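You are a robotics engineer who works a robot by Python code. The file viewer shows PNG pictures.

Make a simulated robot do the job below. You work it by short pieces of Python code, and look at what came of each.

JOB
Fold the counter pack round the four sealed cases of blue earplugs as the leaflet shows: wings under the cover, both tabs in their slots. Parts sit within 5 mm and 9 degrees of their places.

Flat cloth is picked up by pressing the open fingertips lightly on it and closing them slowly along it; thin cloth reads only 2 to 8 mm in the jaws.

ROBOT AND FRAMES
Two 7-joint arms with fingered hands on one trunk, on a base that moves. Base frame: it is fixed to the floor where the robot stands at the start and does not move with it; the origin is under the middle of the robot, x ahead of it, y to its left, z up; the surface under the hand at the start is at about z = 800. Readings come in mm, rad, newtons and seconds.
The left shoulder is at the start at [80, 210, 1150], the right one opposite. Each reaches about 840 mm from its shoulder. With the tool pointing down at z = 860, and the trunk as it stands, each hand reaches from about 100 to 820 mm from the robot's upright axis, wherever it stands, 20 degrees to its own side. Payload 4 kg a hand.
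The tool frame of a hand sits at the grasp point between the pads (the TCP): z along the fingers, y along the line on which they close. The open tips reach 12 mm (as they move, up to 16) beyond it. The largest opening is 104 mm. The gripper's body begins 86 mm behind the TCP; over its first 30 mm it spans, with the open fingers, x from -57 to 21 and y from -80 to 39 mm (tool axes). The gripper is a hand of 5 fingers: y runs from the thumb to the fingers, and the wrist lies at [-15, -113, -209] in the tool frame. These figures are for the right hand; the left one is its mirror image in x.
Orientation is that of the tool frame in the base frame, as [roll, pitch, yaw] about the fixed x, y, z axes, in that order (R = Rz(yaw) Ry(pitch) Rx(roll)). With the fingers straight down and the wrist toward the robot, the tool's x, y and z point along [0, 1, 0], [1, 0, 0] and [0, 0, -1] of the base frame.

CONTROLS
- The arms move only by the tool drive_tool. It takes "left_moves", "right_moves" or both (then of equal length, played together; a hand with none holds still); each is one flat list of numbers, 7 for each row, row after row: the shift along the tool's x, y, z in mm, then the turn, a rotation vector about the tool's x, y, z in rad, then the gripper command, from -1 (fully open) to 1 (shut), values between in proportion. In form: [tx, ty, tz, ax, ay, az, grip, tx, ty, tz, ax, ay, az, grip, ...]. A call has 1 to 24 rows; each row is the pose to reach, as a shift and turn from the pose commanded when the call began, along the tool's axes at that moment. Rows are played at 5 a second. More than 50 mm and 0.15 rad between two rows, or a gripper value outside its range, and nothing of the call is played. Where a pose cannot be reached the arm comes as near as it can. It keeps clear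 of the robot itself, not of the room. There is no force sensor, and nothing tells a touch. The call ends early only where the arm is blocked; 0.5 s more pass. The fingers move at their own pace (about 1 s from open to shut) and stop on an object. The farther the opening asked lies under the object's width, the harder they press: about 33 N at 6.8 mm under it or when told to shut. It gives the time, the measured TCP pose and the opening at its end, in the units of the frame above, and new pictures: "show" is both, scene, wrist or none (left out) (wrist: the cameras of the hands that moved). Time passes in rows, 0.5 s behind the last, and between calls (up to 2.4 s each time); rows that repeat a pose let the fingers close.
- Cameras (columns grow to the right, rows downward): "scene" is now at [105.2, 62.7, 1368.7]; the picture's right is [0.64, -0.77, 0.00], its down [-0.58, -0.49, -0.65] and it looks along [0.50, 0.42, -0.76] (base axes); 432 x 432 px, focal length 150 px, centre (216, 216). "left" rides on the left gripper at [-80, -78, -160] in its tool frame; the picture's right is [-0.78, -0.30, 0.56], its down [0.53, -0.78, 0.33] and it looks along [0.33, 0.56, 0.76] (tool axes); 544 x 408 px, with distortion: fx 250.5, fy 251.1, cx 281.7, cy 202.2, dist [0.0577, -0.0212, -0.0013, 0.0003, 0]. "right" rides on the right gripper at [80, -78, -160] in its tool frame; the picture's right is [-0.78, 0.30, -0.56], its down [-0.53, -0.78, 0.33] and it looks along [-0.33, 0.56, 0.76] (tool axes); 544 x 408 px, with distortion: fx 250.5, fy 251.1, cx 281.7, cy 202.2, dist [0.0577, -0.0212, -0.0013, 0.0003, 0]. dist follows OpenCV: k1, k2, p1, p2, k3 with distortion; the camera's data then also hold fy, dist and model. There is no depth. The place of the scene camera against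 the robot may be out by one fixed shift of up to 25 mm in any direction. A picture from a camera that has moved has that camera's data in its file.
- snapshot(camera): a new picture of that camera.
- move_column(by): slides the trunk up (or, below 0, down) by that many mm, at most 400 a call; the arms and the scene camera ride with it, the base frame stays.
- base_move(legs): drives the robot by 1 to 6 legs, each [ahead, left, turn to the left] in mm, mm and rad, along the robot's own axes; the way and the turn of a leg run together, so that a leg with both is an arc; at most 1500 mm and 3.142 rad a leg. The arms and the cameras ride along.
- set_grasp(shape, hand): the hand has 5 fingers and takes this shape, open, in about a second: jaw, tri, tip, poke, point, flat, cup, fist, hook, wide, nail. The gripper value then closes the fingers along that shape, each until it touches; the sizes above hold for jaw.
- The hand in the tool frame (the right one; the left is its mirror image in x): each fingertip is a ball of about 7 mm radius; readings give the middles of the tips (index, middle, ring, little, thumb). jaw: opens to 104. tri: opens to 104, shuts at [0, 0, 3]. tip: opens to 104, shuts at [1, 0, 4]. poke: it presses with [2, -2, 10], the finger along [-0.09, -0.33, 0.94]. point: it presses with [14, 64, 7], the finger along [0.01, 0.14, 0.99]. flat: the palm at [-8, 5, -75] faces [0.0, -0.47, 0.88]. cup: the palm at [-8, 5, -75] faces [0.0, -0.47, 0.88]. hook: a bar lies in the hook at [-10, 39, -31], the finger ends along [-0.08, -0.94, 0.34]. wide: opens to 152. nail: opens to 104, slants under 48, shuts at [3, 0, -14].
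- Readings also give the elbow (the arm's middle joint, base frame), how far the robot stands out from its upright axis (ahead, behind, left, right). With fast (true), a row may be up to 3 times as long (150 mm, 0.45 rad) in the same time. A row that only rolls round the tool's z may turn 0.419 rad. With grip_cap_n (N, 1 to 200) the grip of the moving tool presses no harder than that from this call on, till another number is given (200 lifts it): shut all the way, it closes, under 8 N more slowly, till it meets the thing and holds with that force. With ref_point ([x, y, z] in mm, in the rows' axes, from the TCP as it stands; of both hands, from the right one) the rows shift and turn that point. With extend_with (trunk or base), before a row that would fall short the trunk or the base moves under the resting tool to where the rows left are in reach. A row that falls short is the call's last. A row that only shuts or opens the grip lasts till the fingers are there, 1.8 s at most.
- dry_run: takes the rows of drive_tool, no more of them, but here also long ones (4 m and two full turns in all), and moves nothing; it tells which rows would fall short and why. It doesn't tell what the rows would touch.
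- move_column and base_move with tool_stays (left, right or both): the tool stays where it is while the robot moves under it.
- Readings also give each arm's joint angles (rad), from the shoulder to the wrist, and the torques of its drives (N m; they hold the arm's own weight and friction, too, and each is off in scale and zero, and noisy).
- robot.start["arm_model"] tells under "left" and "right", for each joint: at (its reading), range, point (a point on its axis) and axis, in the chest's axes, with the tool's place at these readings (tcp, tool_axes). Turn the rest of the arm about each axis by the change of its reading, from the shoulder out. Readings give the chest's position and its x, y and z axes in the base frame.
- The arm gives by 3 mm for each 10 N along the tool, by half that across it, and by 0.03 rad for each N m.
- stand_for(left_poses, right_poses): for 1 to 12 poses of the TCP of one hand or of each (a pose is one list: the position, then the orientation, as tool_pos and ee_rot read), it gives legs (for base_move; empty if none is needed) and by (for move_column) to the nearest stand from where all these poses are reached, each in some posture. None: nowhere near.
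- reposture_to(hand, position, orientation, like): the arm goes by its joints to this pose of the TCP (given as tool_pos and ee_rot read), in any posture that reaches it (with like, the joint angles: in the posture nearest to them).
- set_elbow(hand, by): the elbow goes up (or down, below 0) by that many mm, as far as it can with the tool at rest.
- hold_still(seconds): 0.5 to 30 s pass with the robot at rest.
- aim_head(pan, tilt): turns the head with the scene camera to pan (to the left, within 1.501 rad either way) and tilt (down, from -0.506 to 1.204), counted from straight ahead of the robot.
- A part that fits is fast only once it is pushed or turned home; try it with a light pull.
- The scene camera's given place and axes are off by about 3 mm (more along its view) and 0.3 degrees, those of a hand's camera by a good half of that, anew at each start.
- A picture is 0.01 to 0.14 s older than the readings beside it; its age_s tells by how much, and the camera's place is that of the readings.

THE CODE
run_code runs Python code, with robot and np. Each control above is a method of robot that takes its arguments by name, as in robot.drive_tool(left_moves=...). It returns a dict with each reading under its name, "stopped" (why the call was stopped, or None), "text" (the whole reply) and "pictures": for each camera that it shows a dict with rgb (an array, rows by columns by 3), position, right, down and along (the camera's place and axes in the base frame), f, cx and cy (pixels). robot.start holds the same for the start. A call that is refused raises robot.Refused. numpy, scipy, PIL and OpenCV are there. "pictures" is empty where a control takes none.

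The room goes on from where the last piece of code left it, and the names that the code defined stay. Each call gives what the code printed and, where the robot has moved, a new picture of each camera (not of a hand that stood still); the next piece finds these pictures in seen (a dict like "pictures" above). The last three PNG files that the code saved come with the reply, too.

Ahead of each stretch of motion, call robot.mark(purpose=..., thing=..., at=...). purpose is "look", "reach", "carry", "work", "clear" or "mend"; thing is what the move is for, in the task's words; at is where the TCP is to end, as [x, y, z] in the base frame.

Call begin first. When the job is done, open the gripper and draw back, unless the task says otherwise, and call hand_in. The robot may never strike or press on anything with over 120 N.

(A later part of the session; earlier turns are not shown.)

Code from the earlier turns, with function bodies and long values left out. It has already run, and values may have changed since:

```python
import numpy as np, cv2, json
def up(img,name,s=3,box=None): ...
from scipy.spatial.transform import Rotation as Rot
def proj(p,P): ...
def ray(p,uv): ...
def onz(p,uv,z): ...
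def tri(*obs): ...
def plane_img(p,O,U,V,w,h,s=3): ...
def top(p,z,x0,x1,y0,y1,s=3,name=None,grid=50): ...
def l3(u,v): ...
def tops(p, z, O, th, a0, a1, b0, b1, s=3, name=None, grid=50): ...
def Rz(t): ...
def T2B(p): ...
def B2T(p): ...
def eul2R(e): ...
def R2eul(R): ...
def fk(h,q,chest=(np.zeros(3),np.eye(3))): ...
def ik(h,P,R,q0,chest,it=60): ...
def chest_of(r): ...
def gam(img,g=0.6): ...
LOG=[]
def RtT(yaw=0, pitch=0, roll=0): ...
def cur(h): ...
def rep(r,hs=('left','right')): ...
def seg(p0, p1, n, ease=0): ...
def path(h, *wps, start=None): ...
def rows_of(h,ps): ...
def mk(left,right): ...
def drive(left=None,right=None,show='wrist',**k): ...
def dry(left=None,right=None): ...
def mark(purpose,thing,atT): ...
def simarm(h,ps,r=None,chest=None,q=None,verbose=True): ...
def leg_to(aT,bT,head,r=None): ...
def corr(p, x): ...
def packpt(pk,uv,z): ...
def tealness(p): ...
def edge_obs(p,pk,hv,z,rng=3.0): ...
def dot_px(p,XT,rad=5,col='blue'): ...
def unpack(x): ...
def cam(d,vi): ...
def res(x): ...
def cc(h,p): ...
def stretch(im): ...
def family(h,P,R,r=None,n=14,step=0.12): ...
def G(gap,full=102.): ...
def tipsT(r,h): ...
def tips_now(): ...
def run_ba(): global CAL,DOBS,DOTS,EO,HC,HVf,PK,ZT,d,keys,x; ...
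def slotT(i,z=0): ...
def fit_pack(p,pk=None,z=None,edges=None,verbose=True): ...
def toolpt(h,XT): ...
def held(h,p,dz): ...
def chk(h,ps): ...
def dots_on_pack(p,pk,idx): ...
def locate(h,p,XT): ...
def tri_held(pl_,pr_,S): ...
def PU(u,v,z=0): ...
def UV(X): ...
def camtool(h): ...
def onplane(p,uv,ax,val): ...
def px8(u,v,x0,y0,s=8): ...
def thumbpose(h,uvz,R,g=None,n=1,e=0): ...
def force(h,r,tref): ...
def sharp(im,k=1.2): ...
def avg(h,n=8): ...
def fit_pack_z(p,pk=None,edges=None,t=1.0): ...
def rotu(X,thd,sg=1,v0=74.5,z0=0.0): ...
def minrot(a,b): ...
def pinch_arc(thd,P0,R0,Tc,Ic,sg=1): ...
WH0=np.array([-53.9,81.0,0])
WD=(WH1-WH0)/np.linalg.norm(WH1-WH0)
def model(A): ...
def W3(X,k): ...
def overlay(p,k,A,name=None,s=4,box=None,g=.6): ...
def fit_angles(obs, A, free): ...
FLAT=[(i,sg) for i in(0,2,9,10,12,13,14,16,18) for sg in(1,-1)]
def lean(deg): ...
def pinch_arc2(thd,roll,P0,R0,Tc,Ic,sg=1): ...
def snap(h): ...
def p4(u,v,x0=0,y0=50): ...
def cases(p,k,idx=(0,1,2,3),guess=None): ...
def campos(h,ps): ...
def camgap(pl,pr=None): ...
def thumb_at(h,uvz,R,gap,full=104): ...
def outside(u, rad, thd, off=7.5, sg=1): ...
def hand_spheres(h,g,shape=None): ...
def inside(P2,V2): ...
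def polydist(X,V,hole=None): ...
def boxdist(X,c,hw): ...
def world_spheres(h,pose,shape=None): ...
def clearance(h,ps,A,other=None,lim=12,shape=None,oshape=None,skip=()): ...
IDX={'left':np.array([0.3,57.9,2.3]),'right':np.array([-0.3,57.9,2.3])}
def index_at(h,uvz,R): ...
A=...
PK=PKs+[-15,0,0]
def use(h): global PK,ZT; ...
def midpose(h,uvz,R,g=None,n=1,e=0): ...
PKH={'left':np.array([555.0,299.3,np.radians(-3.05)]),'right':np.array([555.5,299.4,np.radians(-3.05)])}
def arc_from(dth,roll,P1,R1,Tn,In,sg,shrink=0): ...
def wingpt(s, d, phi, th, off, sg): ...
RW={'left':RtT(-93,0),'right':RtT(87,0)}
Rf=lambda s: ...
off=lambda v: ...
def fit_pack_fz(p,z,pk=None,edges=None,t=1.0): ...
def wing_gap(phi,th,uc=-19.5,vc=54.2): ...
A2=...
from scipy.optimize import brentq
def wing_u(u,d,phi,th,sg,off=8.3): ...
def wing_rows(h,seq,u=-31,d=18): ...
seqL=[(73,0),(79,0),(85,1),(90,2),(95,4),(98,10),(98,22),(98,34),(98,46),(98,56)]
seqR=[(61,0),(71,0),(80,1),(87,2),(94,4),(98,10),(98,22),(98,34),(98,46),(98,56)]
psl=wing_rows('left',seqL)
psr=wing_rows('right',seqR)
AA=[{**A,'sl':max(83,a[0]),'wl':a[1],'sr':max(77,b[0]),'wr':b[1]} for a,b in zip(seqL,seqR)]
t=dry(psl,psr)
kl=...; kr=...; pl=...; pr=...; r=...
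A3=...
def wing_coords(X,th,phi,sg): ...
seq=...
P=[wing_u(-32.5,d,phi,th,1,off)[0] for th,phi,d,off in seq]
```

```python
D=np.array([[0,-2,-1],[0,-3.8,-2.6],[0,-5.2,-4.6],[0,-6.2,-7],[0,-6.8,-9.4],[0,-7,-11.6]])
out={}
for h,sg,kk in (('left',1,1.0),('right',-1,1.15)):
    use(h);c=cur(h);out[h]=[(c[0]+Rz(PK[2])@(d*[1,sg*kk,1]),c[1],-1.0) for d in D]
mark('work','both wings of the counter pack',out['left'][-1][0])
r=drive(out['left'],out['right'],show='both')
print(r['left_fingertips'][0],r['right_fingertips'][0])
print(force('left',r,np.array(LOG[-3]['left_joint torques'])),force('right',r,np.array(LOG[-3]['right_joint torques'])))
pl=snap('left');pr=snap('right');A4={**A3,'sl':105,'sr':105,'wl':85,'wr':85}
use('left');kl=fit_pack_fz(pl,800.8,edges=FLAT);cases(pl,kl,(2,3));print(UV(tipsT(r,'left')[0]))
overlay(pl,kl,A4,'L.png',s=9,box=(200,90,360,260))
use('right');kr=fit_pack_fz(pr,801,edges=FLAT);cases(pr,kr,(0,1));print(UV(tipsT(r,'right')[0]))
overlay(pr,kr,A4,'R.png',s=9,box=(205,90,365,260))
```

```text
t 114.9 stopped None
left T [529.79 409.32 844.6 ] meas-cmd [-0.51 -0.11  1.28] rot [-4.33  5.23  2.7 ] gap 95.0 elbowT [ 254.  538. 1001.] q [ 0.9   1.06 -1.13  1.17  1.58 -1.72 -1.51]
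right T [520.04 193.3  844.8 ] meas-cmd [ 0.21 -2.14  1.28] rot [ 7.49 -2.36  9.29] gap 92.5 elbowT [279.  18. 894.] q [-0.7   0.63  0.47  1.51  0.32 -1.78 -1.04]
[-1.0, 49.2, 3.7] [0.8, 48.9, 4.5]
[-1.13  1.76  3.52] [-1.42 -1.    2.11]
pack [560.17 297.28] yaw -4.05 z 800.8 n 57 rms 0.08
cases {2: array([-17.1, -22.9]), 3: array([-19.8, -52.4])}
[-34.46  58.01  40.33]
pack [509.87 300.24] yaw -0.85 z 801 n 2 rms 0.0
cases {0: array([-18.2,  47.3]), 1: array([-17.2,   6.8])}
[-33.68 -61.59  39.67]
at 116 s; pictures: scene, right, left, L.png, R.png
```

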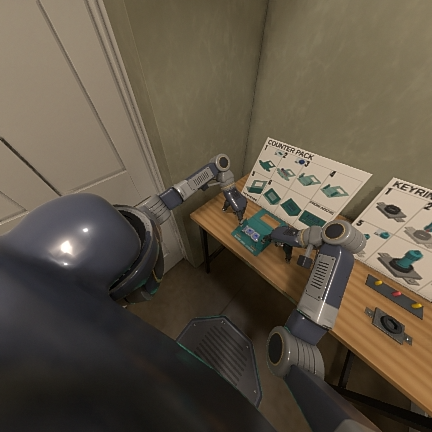

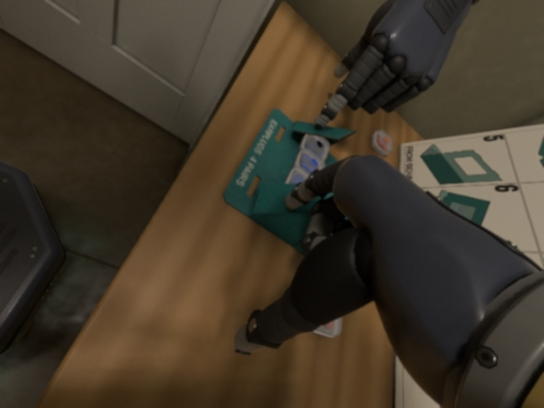

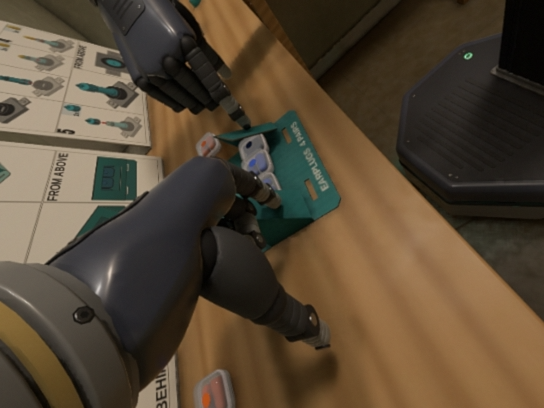

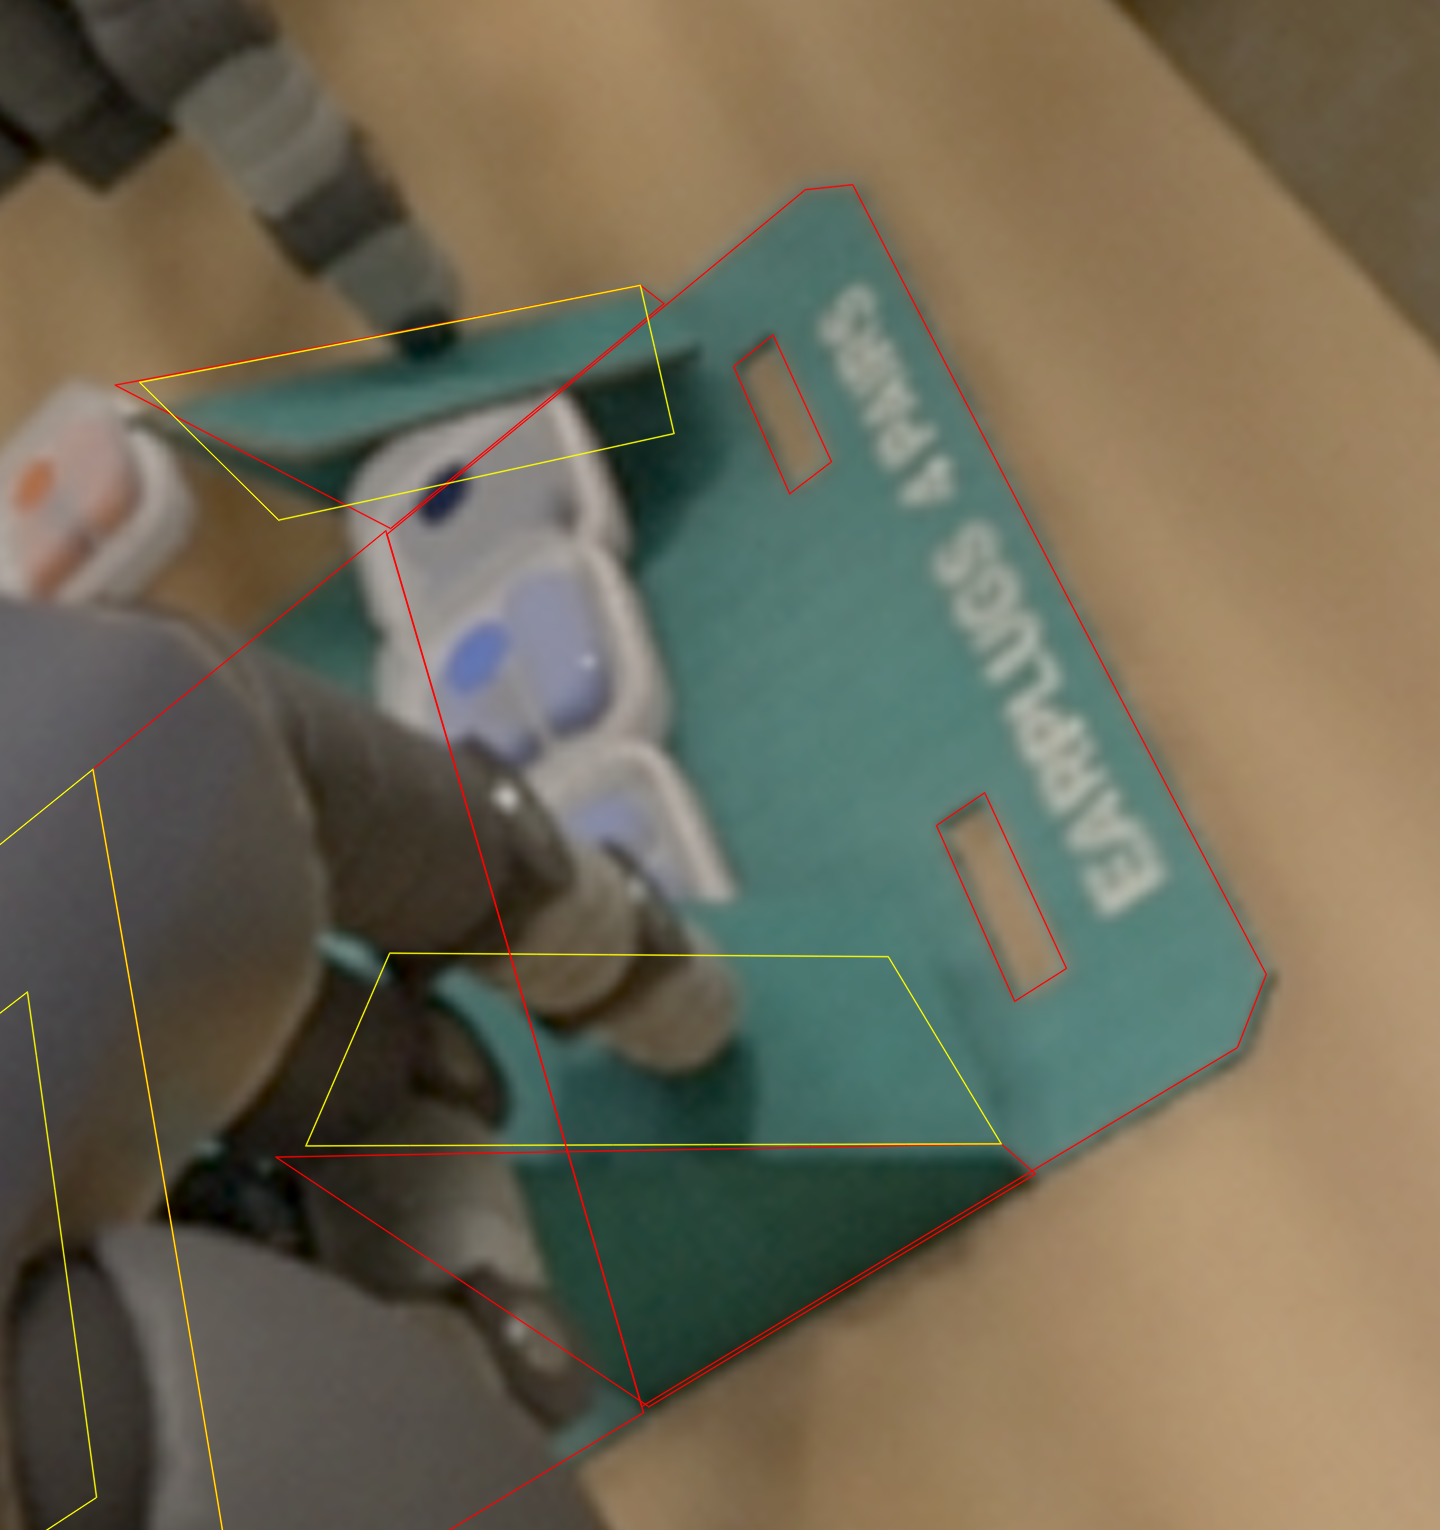

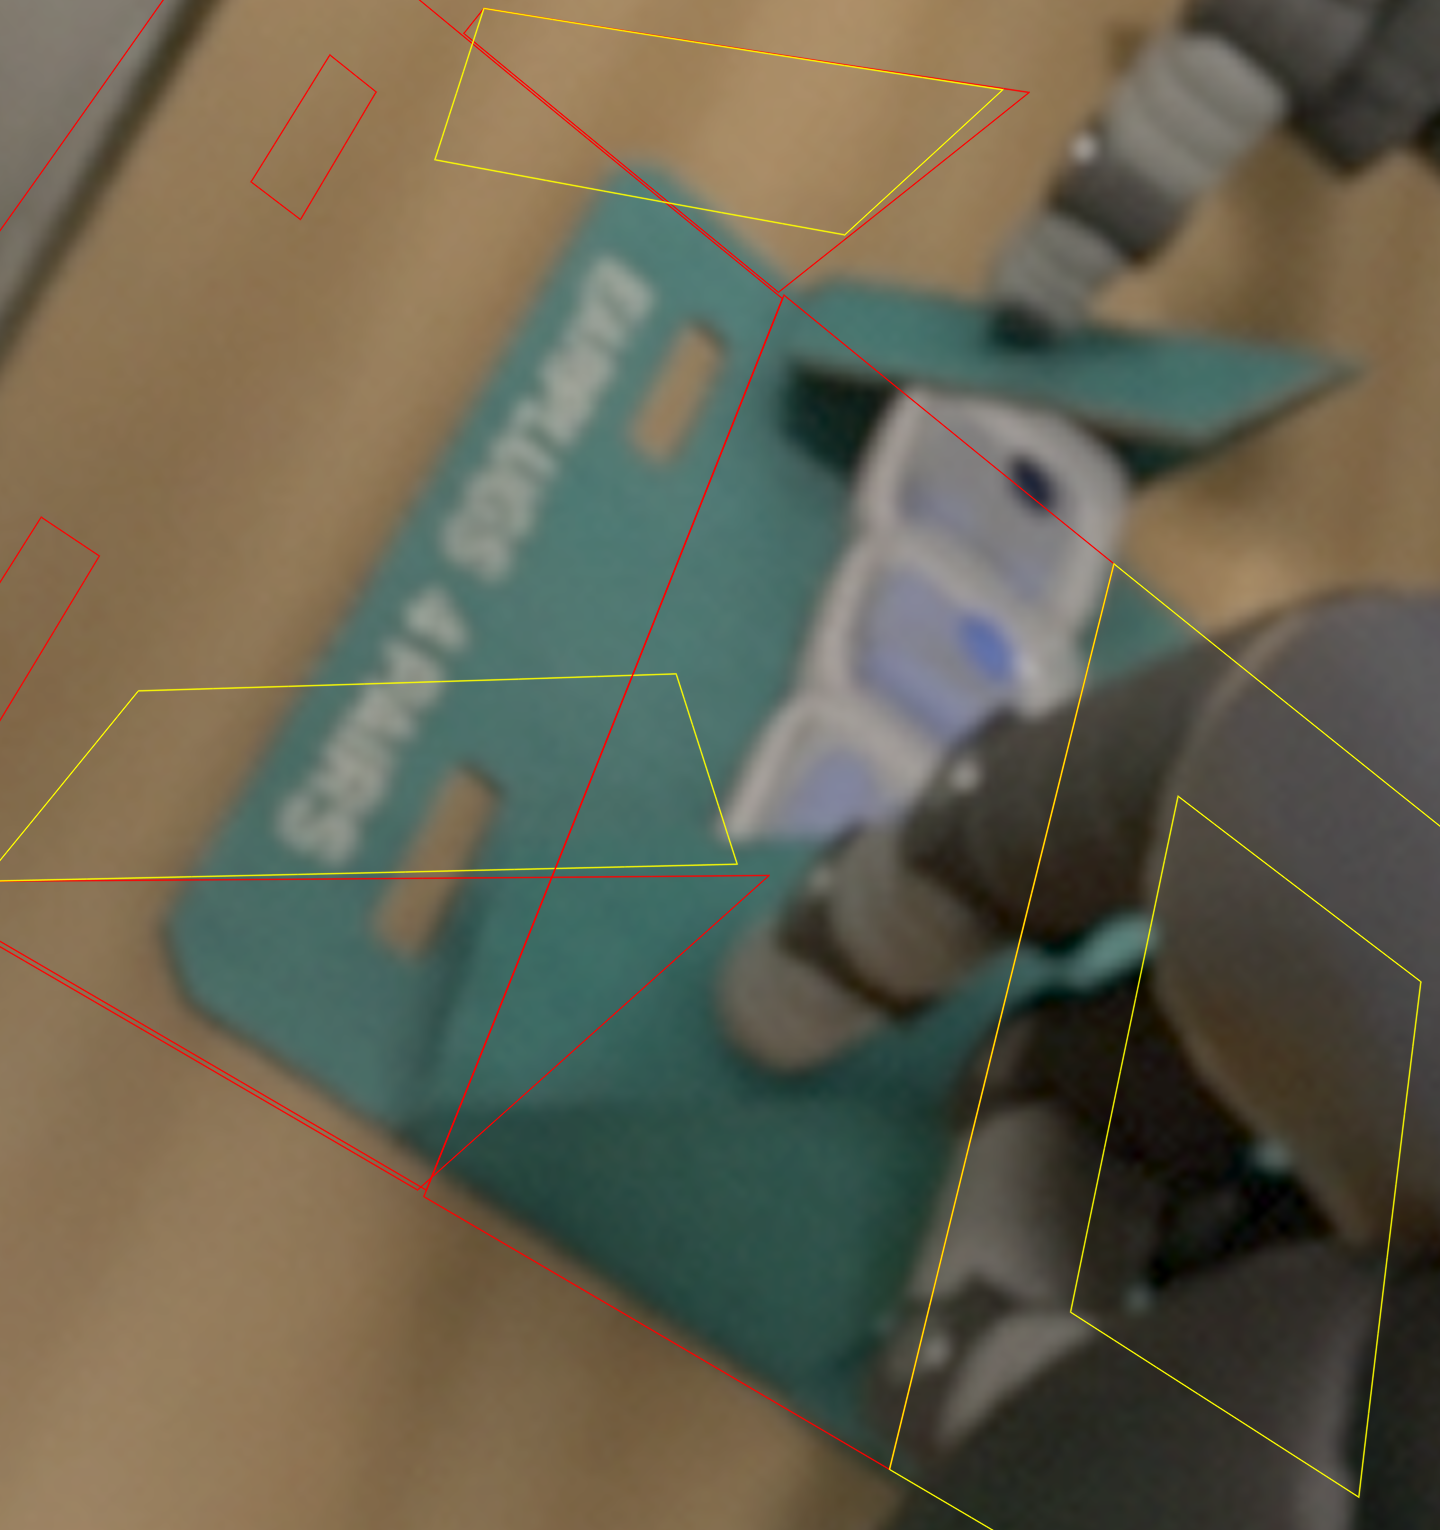

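```python
A5=fit_angles([(pl,kl,'sr',2,px8(118,408,200,90,9)),(pl,kl,'wr',1,px8(700,355,200,90,9)),(pl,kl,'wr',2,px8(305,462,200,90,9))],A4,['sr','wr'])
PKH['left'][:]=kl[:3];use('right');kr=fit_pack_fz(pr,801,pk=kl[:3]+[1,1.3,0],edges=FLAT);PKH['right'][:]=kr[:3]
A5=fit_angles([(pr,kr,'sl',2,px8(1365,372,205,90,9)),(pr,kr,'wl',1,px8(783,360,205,90,9)),(pr,kr,'wl',2,px8(1205,447,205,90,9))],A5,['sl','wl'])
out={}
for h,sg in (('left',1),('right',-1)):
    use(h);c=cur(h);t0=UV(c[0]+c[1]@IDX[h]);e,s=wing_u(-46,23,33,79,sg,14);print(h,t0,e,s)
    pts=[t0+[-0.5,5*sg,4],[-36.5,66*sg,48],[-39,75*sg,49.5],[-43,81*sg,47],e]
    out[h]=[index_at(h,p,RW[h]) for p in pts];chk(h,out[h])
AR={**A,'sl':81,'sr':79,'wl':33,'wr':33}
use('left');clearance('left',out['left'][2:],AR,lim=8);use('right');clearance('right',out['right'][2:],AR,lim=8)
```

```text
{'sr': np.float64(109.8), 'wr': np.float64(56.9)} res [ 1.2  0.7 -0.9  0.3 -1.1 -0.1]
pack [562.38 300.61] yaw -3.95 z 801 n 60 rms 0.13
{'sl': np.float64(103.3), 'wl': np.float64(69.4)} res [-0.5 -0.3  0.8  0.1 -0.6 -0.2]
left [-36.36  51.88  40.22] [-46.    83.65  52.19] 37.523487602195885
left 5 rows, max step 9.9 mm 0.000 rad
right [-35.87 -49.95  40.22] [-46.   -83.65  52.19] 37.523487602195885
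right 5 rows, max step 11.7 mm 0.000 rad
left 0 wl/index -3
left 1 wl/index 3
left 2 wl/index 8
right 0 wr/index -5
right 1 wr/index 2
right 2 wr/index 6
at 116 s; pictures: none, as the robot has not moved
```

```python
for h,sg in (('left',1),('right',-1)):
    use(h);c=cur(h);t0=UV(c[0]+c[1]@IDX[h]);e,s=wing_u(-46,23,33,79,sg,13)
    pts=[t0+[-0.5,4*sg,4.5],[-37,63*sg,50.5],[-39,72*sg,55],[-43,79*sg,54.5],e]
    out[h]=[index_at(h,p,RW[h]) for p in pts];chk(h,out[h])
mark('mend','both wings of the counter pack',out['left'][-1][0])
r=drive(out['left'],out['right'],show='both')
print(r['left_fingertips'][0],r['right_fingertips'][0])
pl=snap('left');pr=snap('right')
use('left');kl=fit_pack_fz(pl,800.8,edges=FLAT);cases(pl,kl,(2,3));print(UV(tipsT(r,'left')[0]))
overlay(pl,kl,AR,'L.png',s=8,box=(180,70,360,250))
use('right');kr=fit_pack_fz(pr,801,edges=FLAT);cases(pr,kr,(0,1));print(UV(tipsT(r,'right')[0]))
overlay(pr,kr,AR,'R.png',s=8,box=(210,70,390,250))
```

```text
left 5 rows, max step 10.3 mm 0.000 rad
right 5 rows, max step 10.8 mm 0.000 rad
t 118.2 stopped None
left T [522.95 441.25 853.2 ] meas-cmd [ 0.09  0.4  -1.5 ] rot [-2.29  6.12  4.69] gap 95.4 elbowT [ 246.  545. 1003.] q [ 0.94  1.09 -1.11  1.14  1.59 -1.78 -1.56]
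right T [507.95 162.19 855.4 ] meas-cmd [ 0.48 -1.29  0.5 ] rot [-0.64 -0.97  4.28] gap 91.9 elbowT [269.   8. 891.] q [-0.7   0.59  0.52  1.63  0.33 -1.88 -1.06]
[0.3, 53.9, 3.7] [0.1, 58.4, 2.5]
pack [560.4  298.04] yaw -3.84 z 800.8 n 56 rms 0.11
cases {2: array([-19.4, -17.7]), 3: array([-19.7, -53.5])}
[-45.78  87.09  48.84]
pack [562.31 301.63] yaw -3.81 z 801 n 46 rms 0.09
cases {0: array([-17.5,  54.9]), 1: array([-17.5,  19.2])}
[-46.09 -83.45  51.87]
at 120 s; pictures: scene, right, left, L.png, R.png
```

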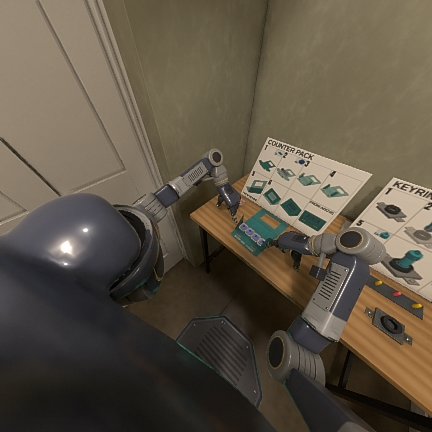

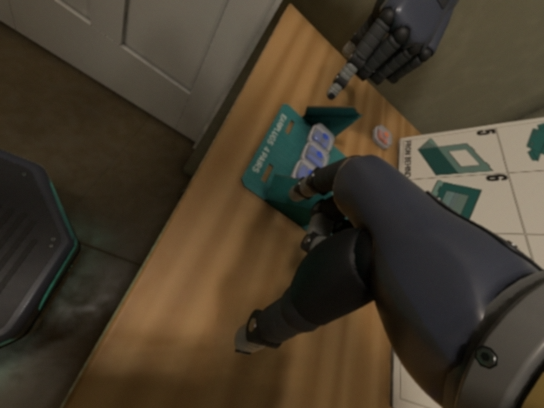

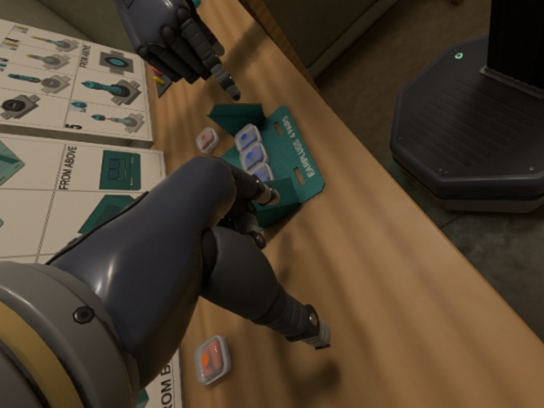

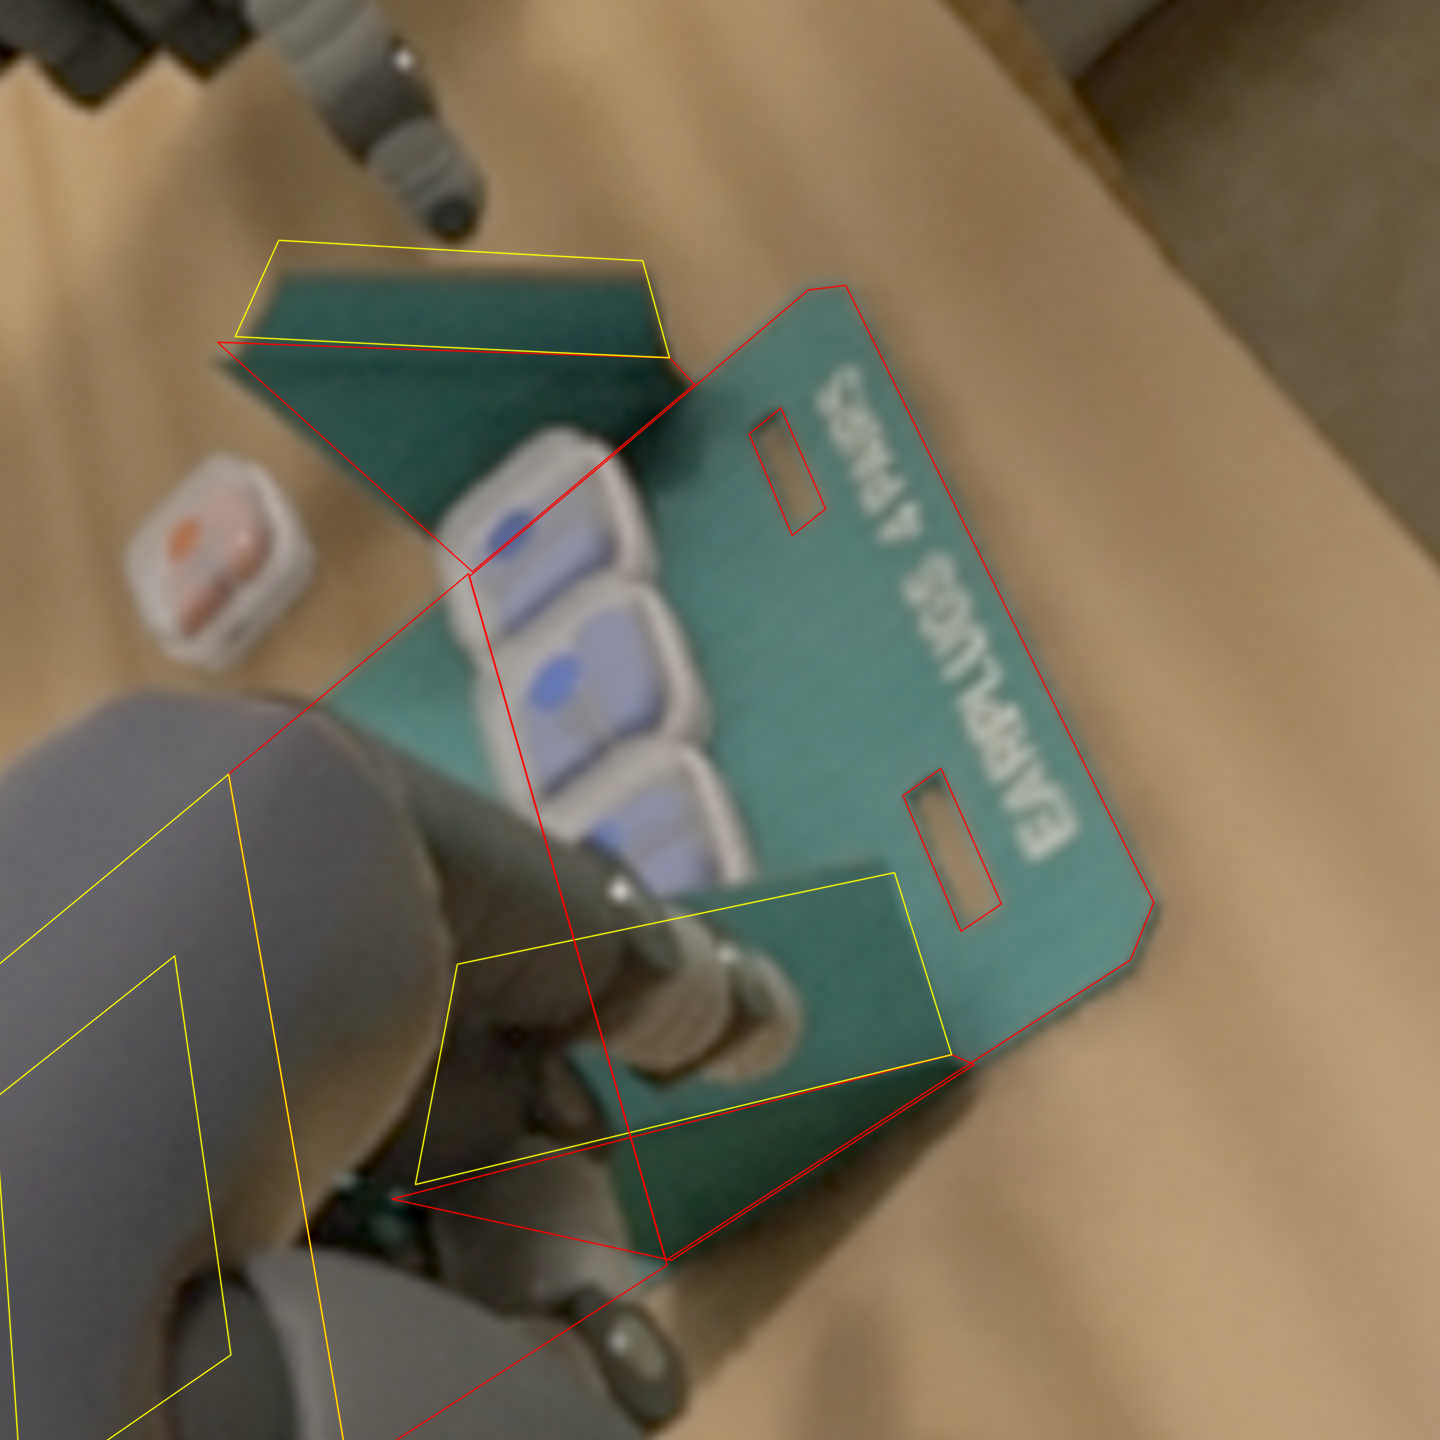

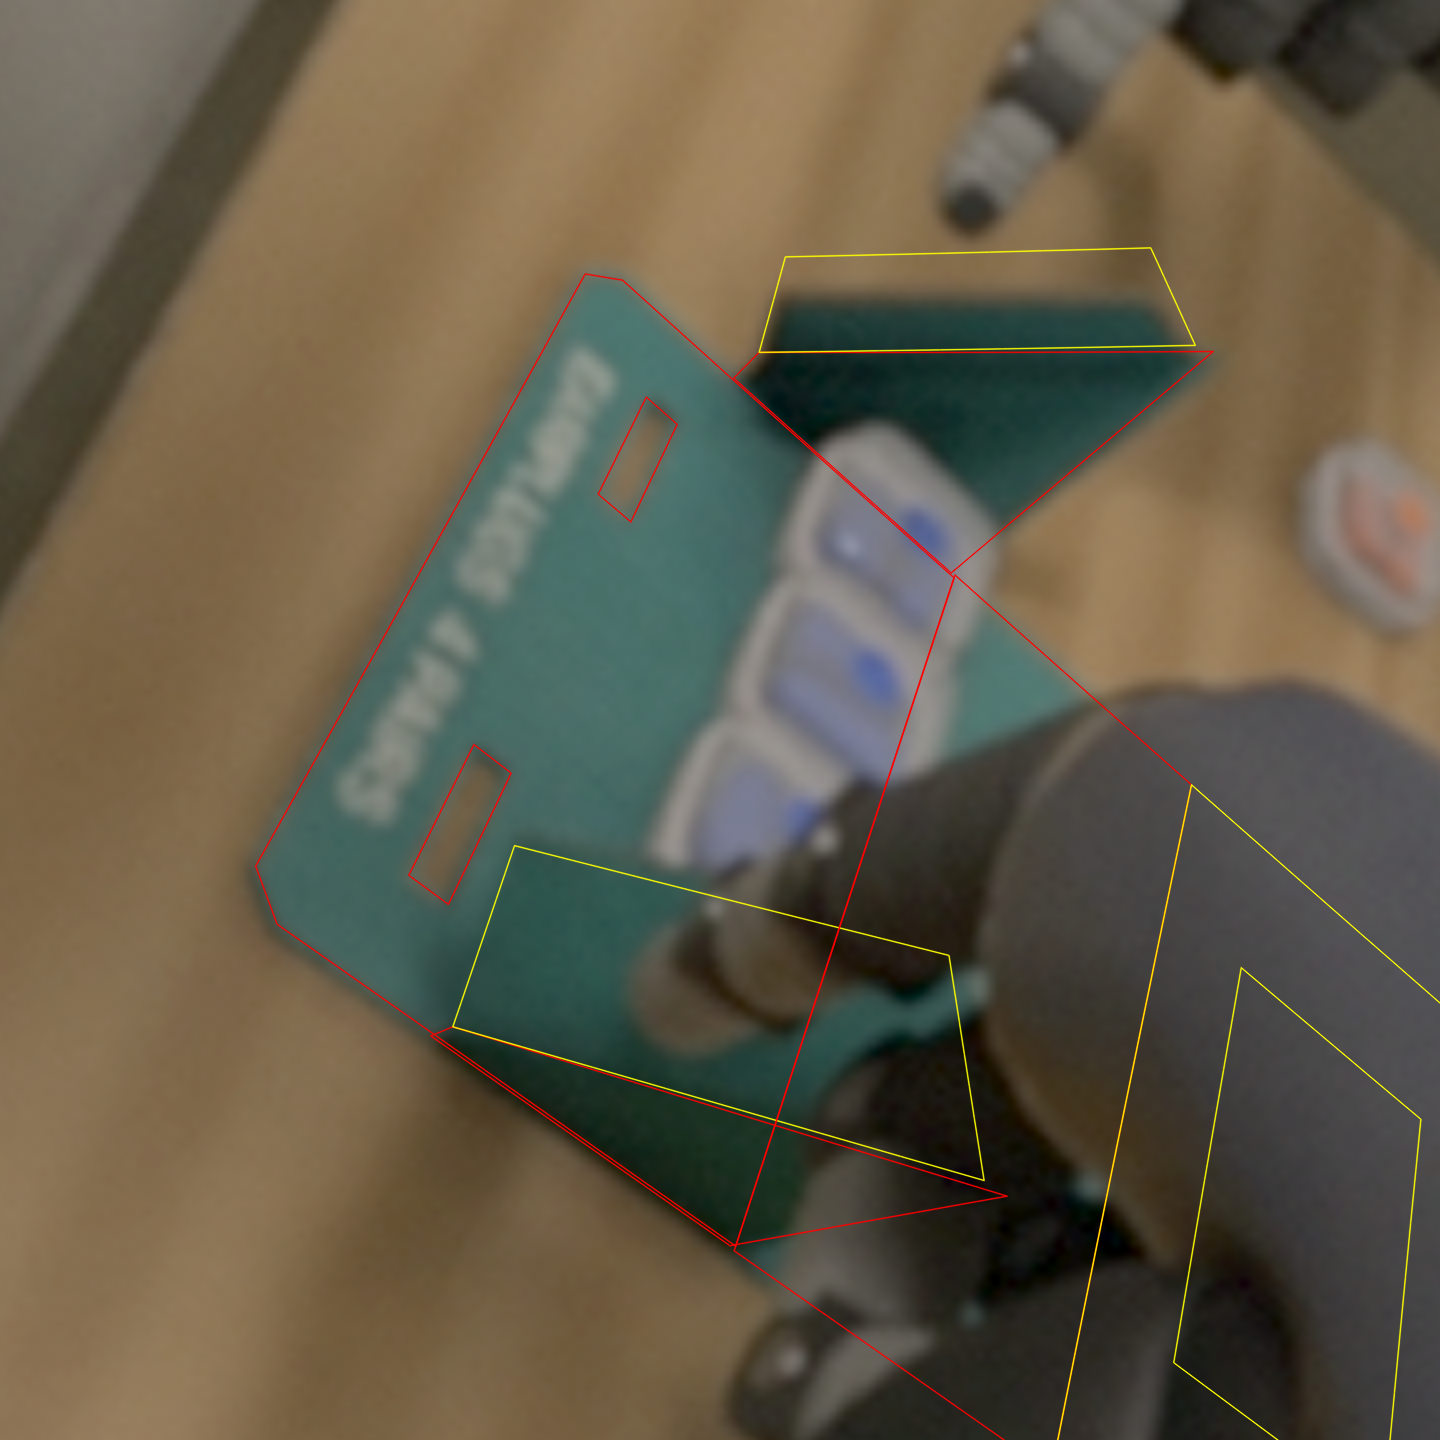

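```python
use('left');fit_pack_z(pl,pk=kl[:3],edges=FLAT);use('right');fit_pack_z(pr,pk=kr[:3],edges=FLAT)
A6=fit_angles([(pl,kl,'sr',2,px8(217,363,180,70,8)),(pl,kl,'wr',1,px8(645,280,180,70,8)),(pl,kl,'wr',2,px8(283,274,180,70,8)),(pr,kr,'sl',2,px8(1212,360,210,70,8)),(pr,kr,'wl',1,px8(780,298,210,70,8)),(pr,kr,'wl',2,px8(1150,308,210,70,8))],AR,['sl','wl','sr','wr'])
PKH['left'][:]=[560.4,298.5,np.radians(-3.83)];PKH['right'][:]=[562.2,301.0,np.radians(-3.83)]
SEQ={'left':[(83,44,22,-46,3),(90,50,22,-46,3),(96,56,22,-46,3),(101,62,22,-46,3),(103,69,22,-46.3,3.3),(104,76,22,-46.8,3.6),(104,83,22,-47.4,4),(103,89,22,-48,4)],
     'right':[(83,36,22,-46,0),(90,43,22,-46,.5),(96,50,22,-46,1),(101,58,22,-46,1.5),(103,67,22,-46.3,2),(104,75,22,-46.8,2.7),(104,82,22,-47.4,3.3),(103,89,22,-48,3.5)]}
AA=[{**A,'sl':a[0],'wl':a[1],'sr':b[0],'wr':b[1]} for a,b in zip(SEQ['left'],SEQ['right'])]
for h,sg in (('left',1),('right',-1)):
    use(h);pts=[wing_u(u,d,phi,th,sg,10.3) for th,phi,d,u,fl in SEQ[h]]
    print([(p.round(1).tolist(),round(s)) for p,s in pts])
    out[h]=[index_at(h,p-[0,sg*q[4],0],RW[h]) for (p,s),q in zip(pts,SEQ[h])];chk(h,out[h])
use('left');clearance('left',out['left'],AA,other=out['right'],lim=10);use('right');clearance('right',out['right'],AA,other=out['left'],lim=10)
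t=dry(out['left'],out['right'])
```

```text
pack [560.32 298.58] yaw -3.8 z 801.34 n 56 rms 0.1
pack [562.28 301.52] yaw -3.81 z 801.12 n 46 rms 0.1
{'sl': np.float64(83.1), 'wl': np.float64(46.8), 'sr': np.float64(84.5), 'wr': np.float64(34.8)} res [ 0.  -0.5  0.8  0.   0.6 -0.2  0.  -0.3 -0.4  0.7 -1.  -0.8]
[([-46.0, 72.4, 48.1], 34), ([-46.0, 64.3, 46.2], 33), ([-46.0, 57.5, 42.9], 32), ([-46.0, 52.3, 38.9], 30), ([-46.3, 49.4, 34.7], 28), ([-46.8, 47.8, 30.4], 25), ([-47.4, 47.0, 26.1], 22), ([-48.0, 47.1, 22.7], 19)]
left 8 rows, max step 12.8 mm 0.000 rad
[([-46.0, -75.7, 48.9], 35), ([-46.0, -67.0, 47.7], 34), ([-46.0, -59.6, 44.8], 33), ([-46.0, -53.4, 40.5], 31), ([-46.3, -49.8, 35.7], 28), ([-46.8, -47.9, 30.9], 25), ([-47.4, -47.1, 26.6], 22), ([-48.0, -47.1, 22.7], 19)]
right 8 rows, max step 9.3 mm 0.000 rad
left 0 wl/index 0
left 1 wl/index 1
left 2 wl/index 2
left 3 wl/index 2
left 4 wl/index 3
left 5 wl/index 3, cases/index 9
left 6 wl/index 4, cases/index 7
left 7 wl/index 4, cases/index 6
right 0 wr/index 3
right 1 wr/index 2
right 2 wr/index 2
right 3 wr/index 3
right 4 wr/index 3
right 5 wr/index 3, cases/index 10
right 6 wr/index 4, cases/index 7
right 7 wr/index 4, cases/index 6
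every row is in reach
left fingertips at the last pose, as now bent (base frame): [[387.0, 486.0, 822.0], [381.0, 545.0, 873.0], [396.0, 552.0, 881.0], [406.0, 556.0, 888.0], [359.0, 596.0, 824.0]]
right fingertips at the last pose, as now bent (base frame): [[409.0, 401.0, 824.0], [433.0, 343.0, 874.0], [449.0, 345.0, 882.0], [460.0, 346.0, 889.0], [438.0, 288.0, 825.0]]
at 122 s; pictures: scene
```

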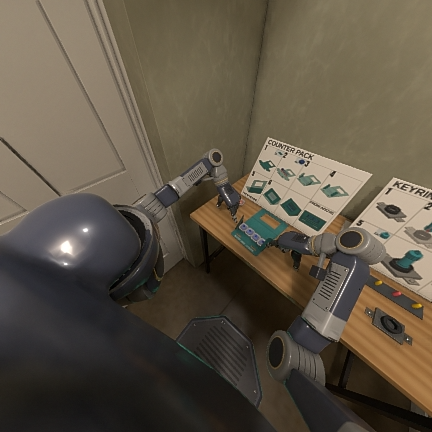

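```python
mark('work','both wings of the counter pack',out['left'][-1][0])
t0l,t0r=np.array(r['left_joint torques']),np.array(r['right_joint torques'])
r=drive(out['left'],out['right'],show='both')
print(r['left_fingertips'][0],r['right_fingertips'][0]);print(force('left',r,t0l),force('right',r,t0r))
pl=snap('left');pr=snap('right');A4={**A3,'sl':103,'sr':103,'wl':88,'wr':88}
use('left');kl=fit_pack_fz(pl,801.1,edges=FLAT);cases(pl,kl,(2,3));print(UV(tipsT(r,'left')[0]))
overlay(pl,kl,A4,'L.png',s=8,box=(200,90,380,270))
use('right');kr=fit_pack_fz(pr,801.1,edges=FLAT);cases(pr,kr,(0,1));print(UV(tipsT(r,'right')[0]))
overlay(pr,kr,A4,'R.png',s=8,box=(190,90,370,270))
```

```text
t 124.4 stopped None
left T [517.61 402.25 825.8 ] meas-cmd [-0.51 -0.3   0.03] rot [-2.39  4.12  4.69] gap 103.8 elbowT [241. 532. 982.] q [ 0.93  1.   -1.16  1.23  1.55 -1.7  -1.51]
right T [507.   203.17 826.3 ] meas-cmd [-1.07  0.28  0.33] rot [ 1.54 -1.08  6.28] gap 91.3 elbowT [262.  12. 890.] q [-0.76  0.57  0.49  1.52  0.32 -1.73 -1.03]
[-0.3, 57.8, 3.2] [-0.2, 55.9, 2.8]
[-0.2   0.62  0.18] [-0.79  1.35 -0.53]
pack [559.88 297.32] yaw -3.17 z 801.1 n 55 rms 0.07
cases {2: array([-31. , -12.1]), 3: array([-27. , -65.9])}
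[-48.83  42.86  21.95]
pack [563.58 298.83] yaw -3.15 z 801.1 n 54 rms 0.12
cases {0: array([-16.6,  61.2]), 1: array([-21.2,  24.8])}
[-49.5  -45.41  22.59]
at 126 s; pictures: scene, right, left, L.png, R.png
```

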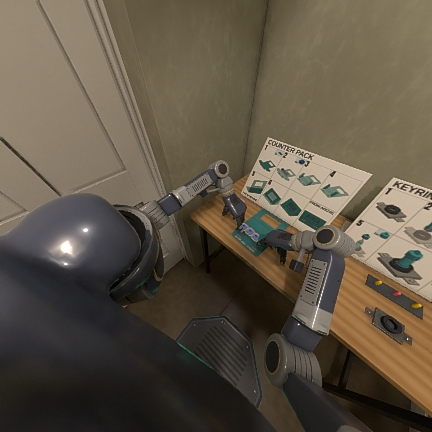

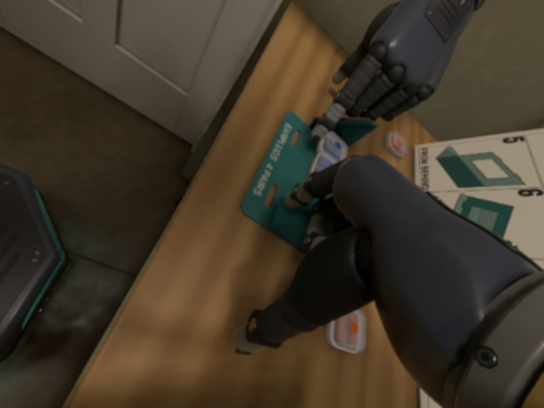

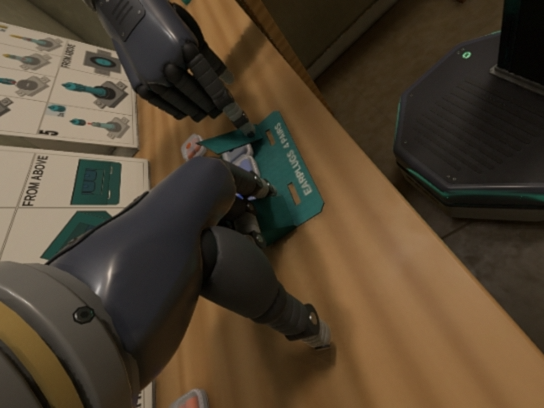

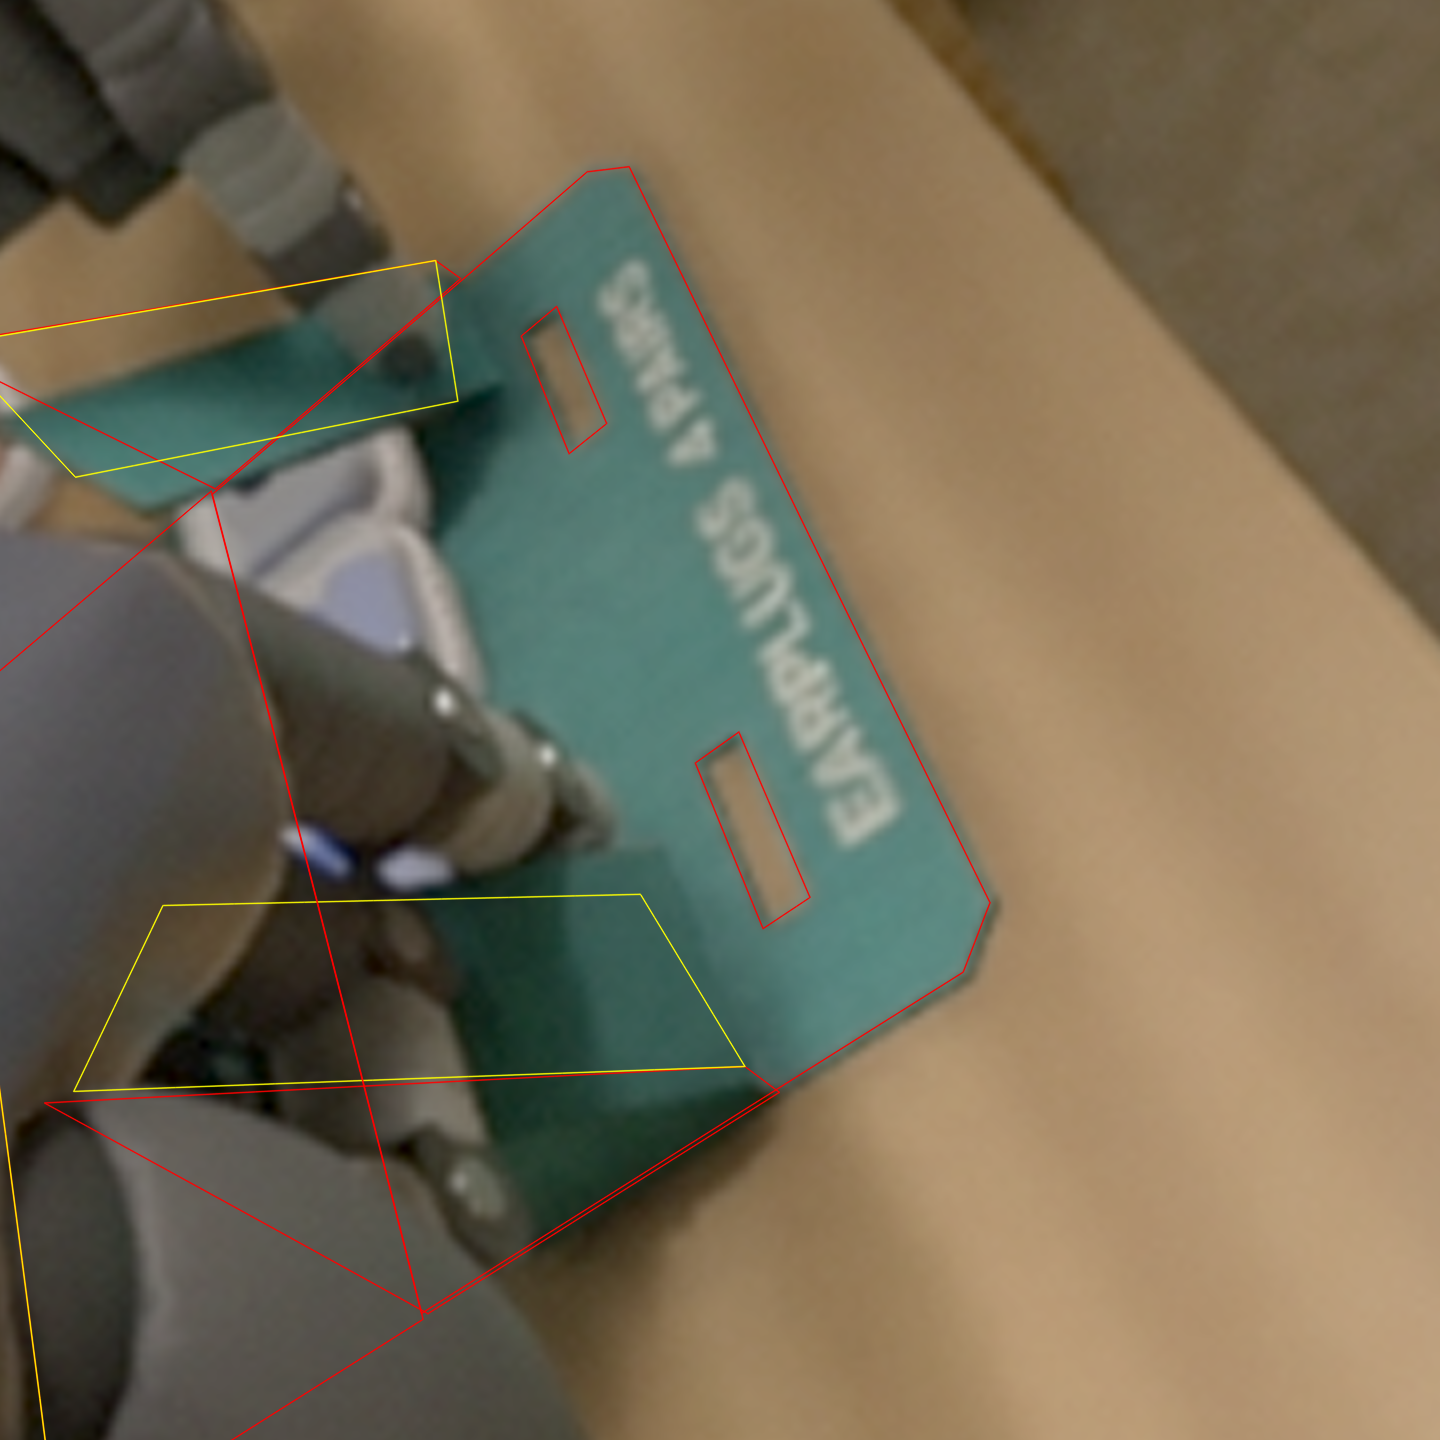

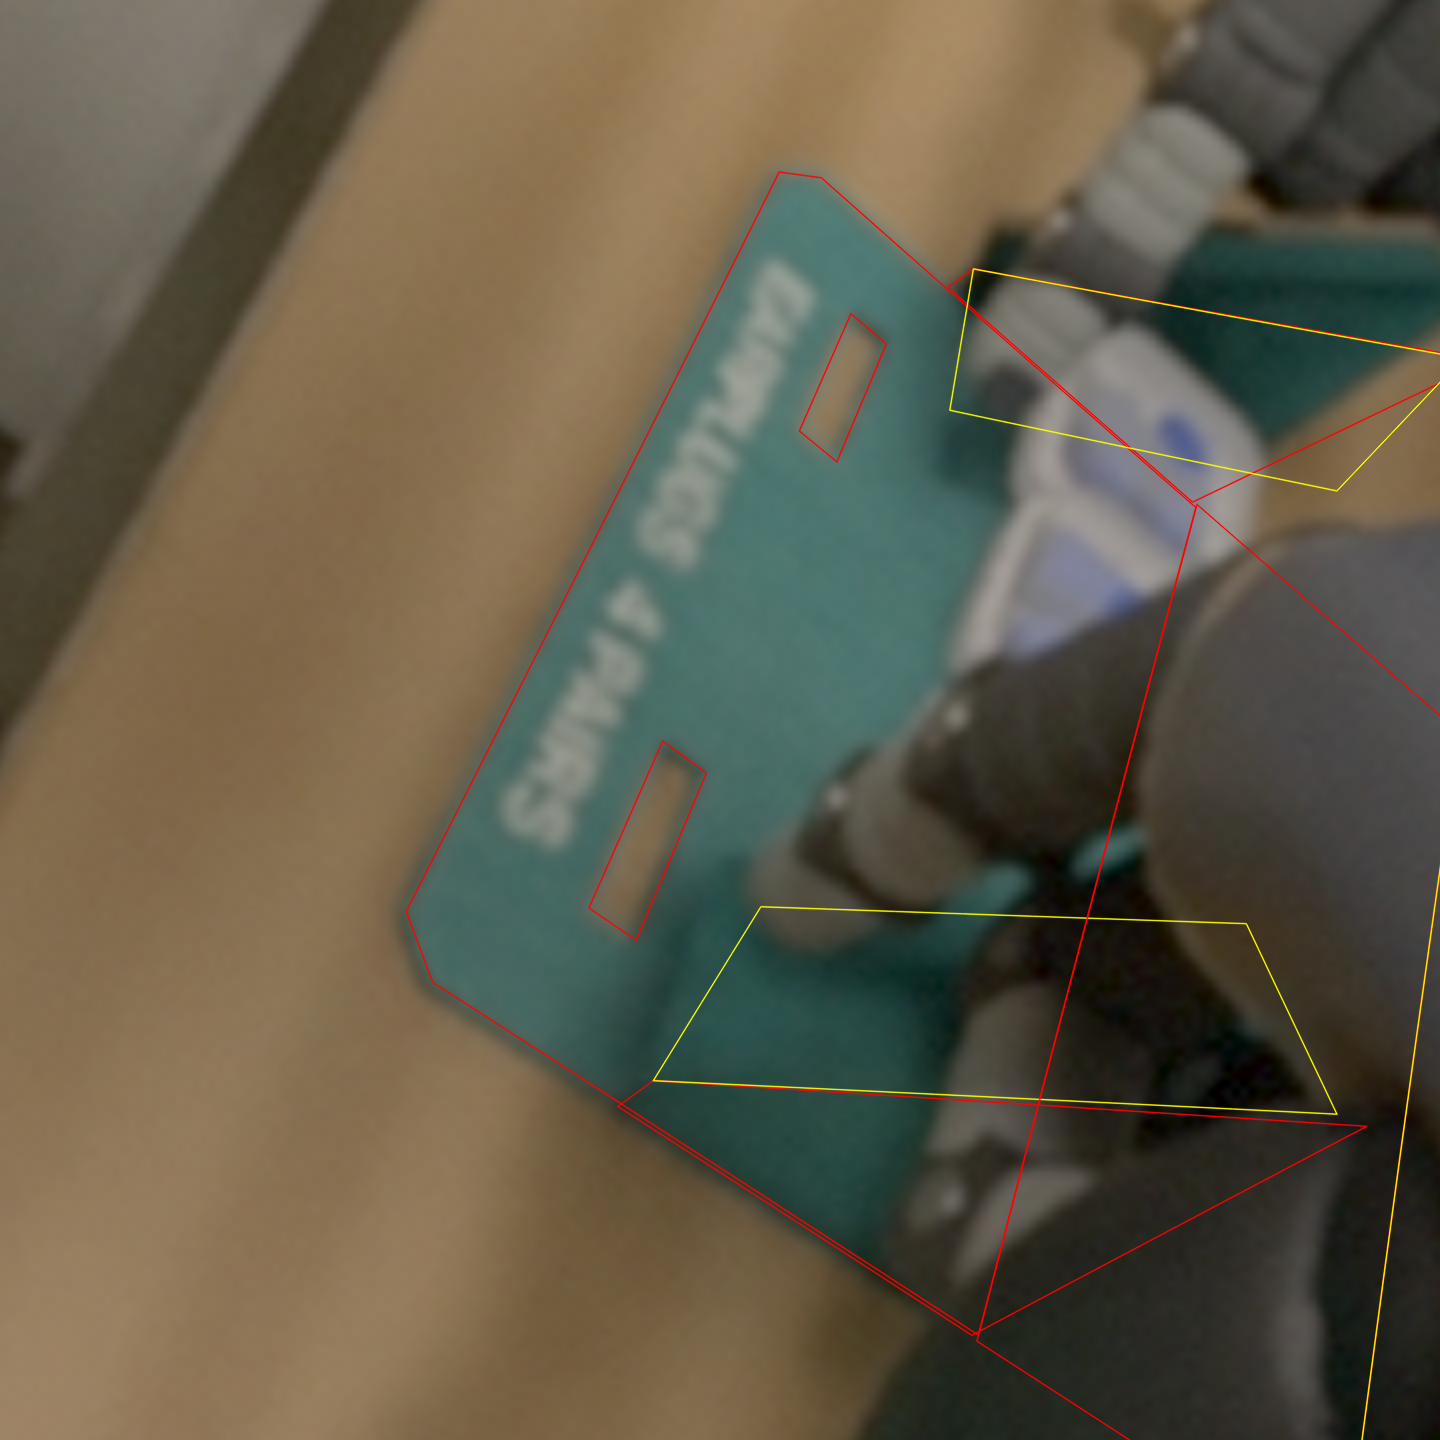

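```python
up(gam(pr['rgb'],.55),'R.png',11,box=(280,85,410,200));up(gam(pl['rgb'],.55),'L.png',11,box=(175,110,305,240))
sc=robot.snapshot(camera='scene')['pictures']['scene'];up(gam(sc['rgb'],.7),'S.png',14,box=(215,195,300,270))
```

```text
at 128 s; pictures: R.png, L.png, S.png
```

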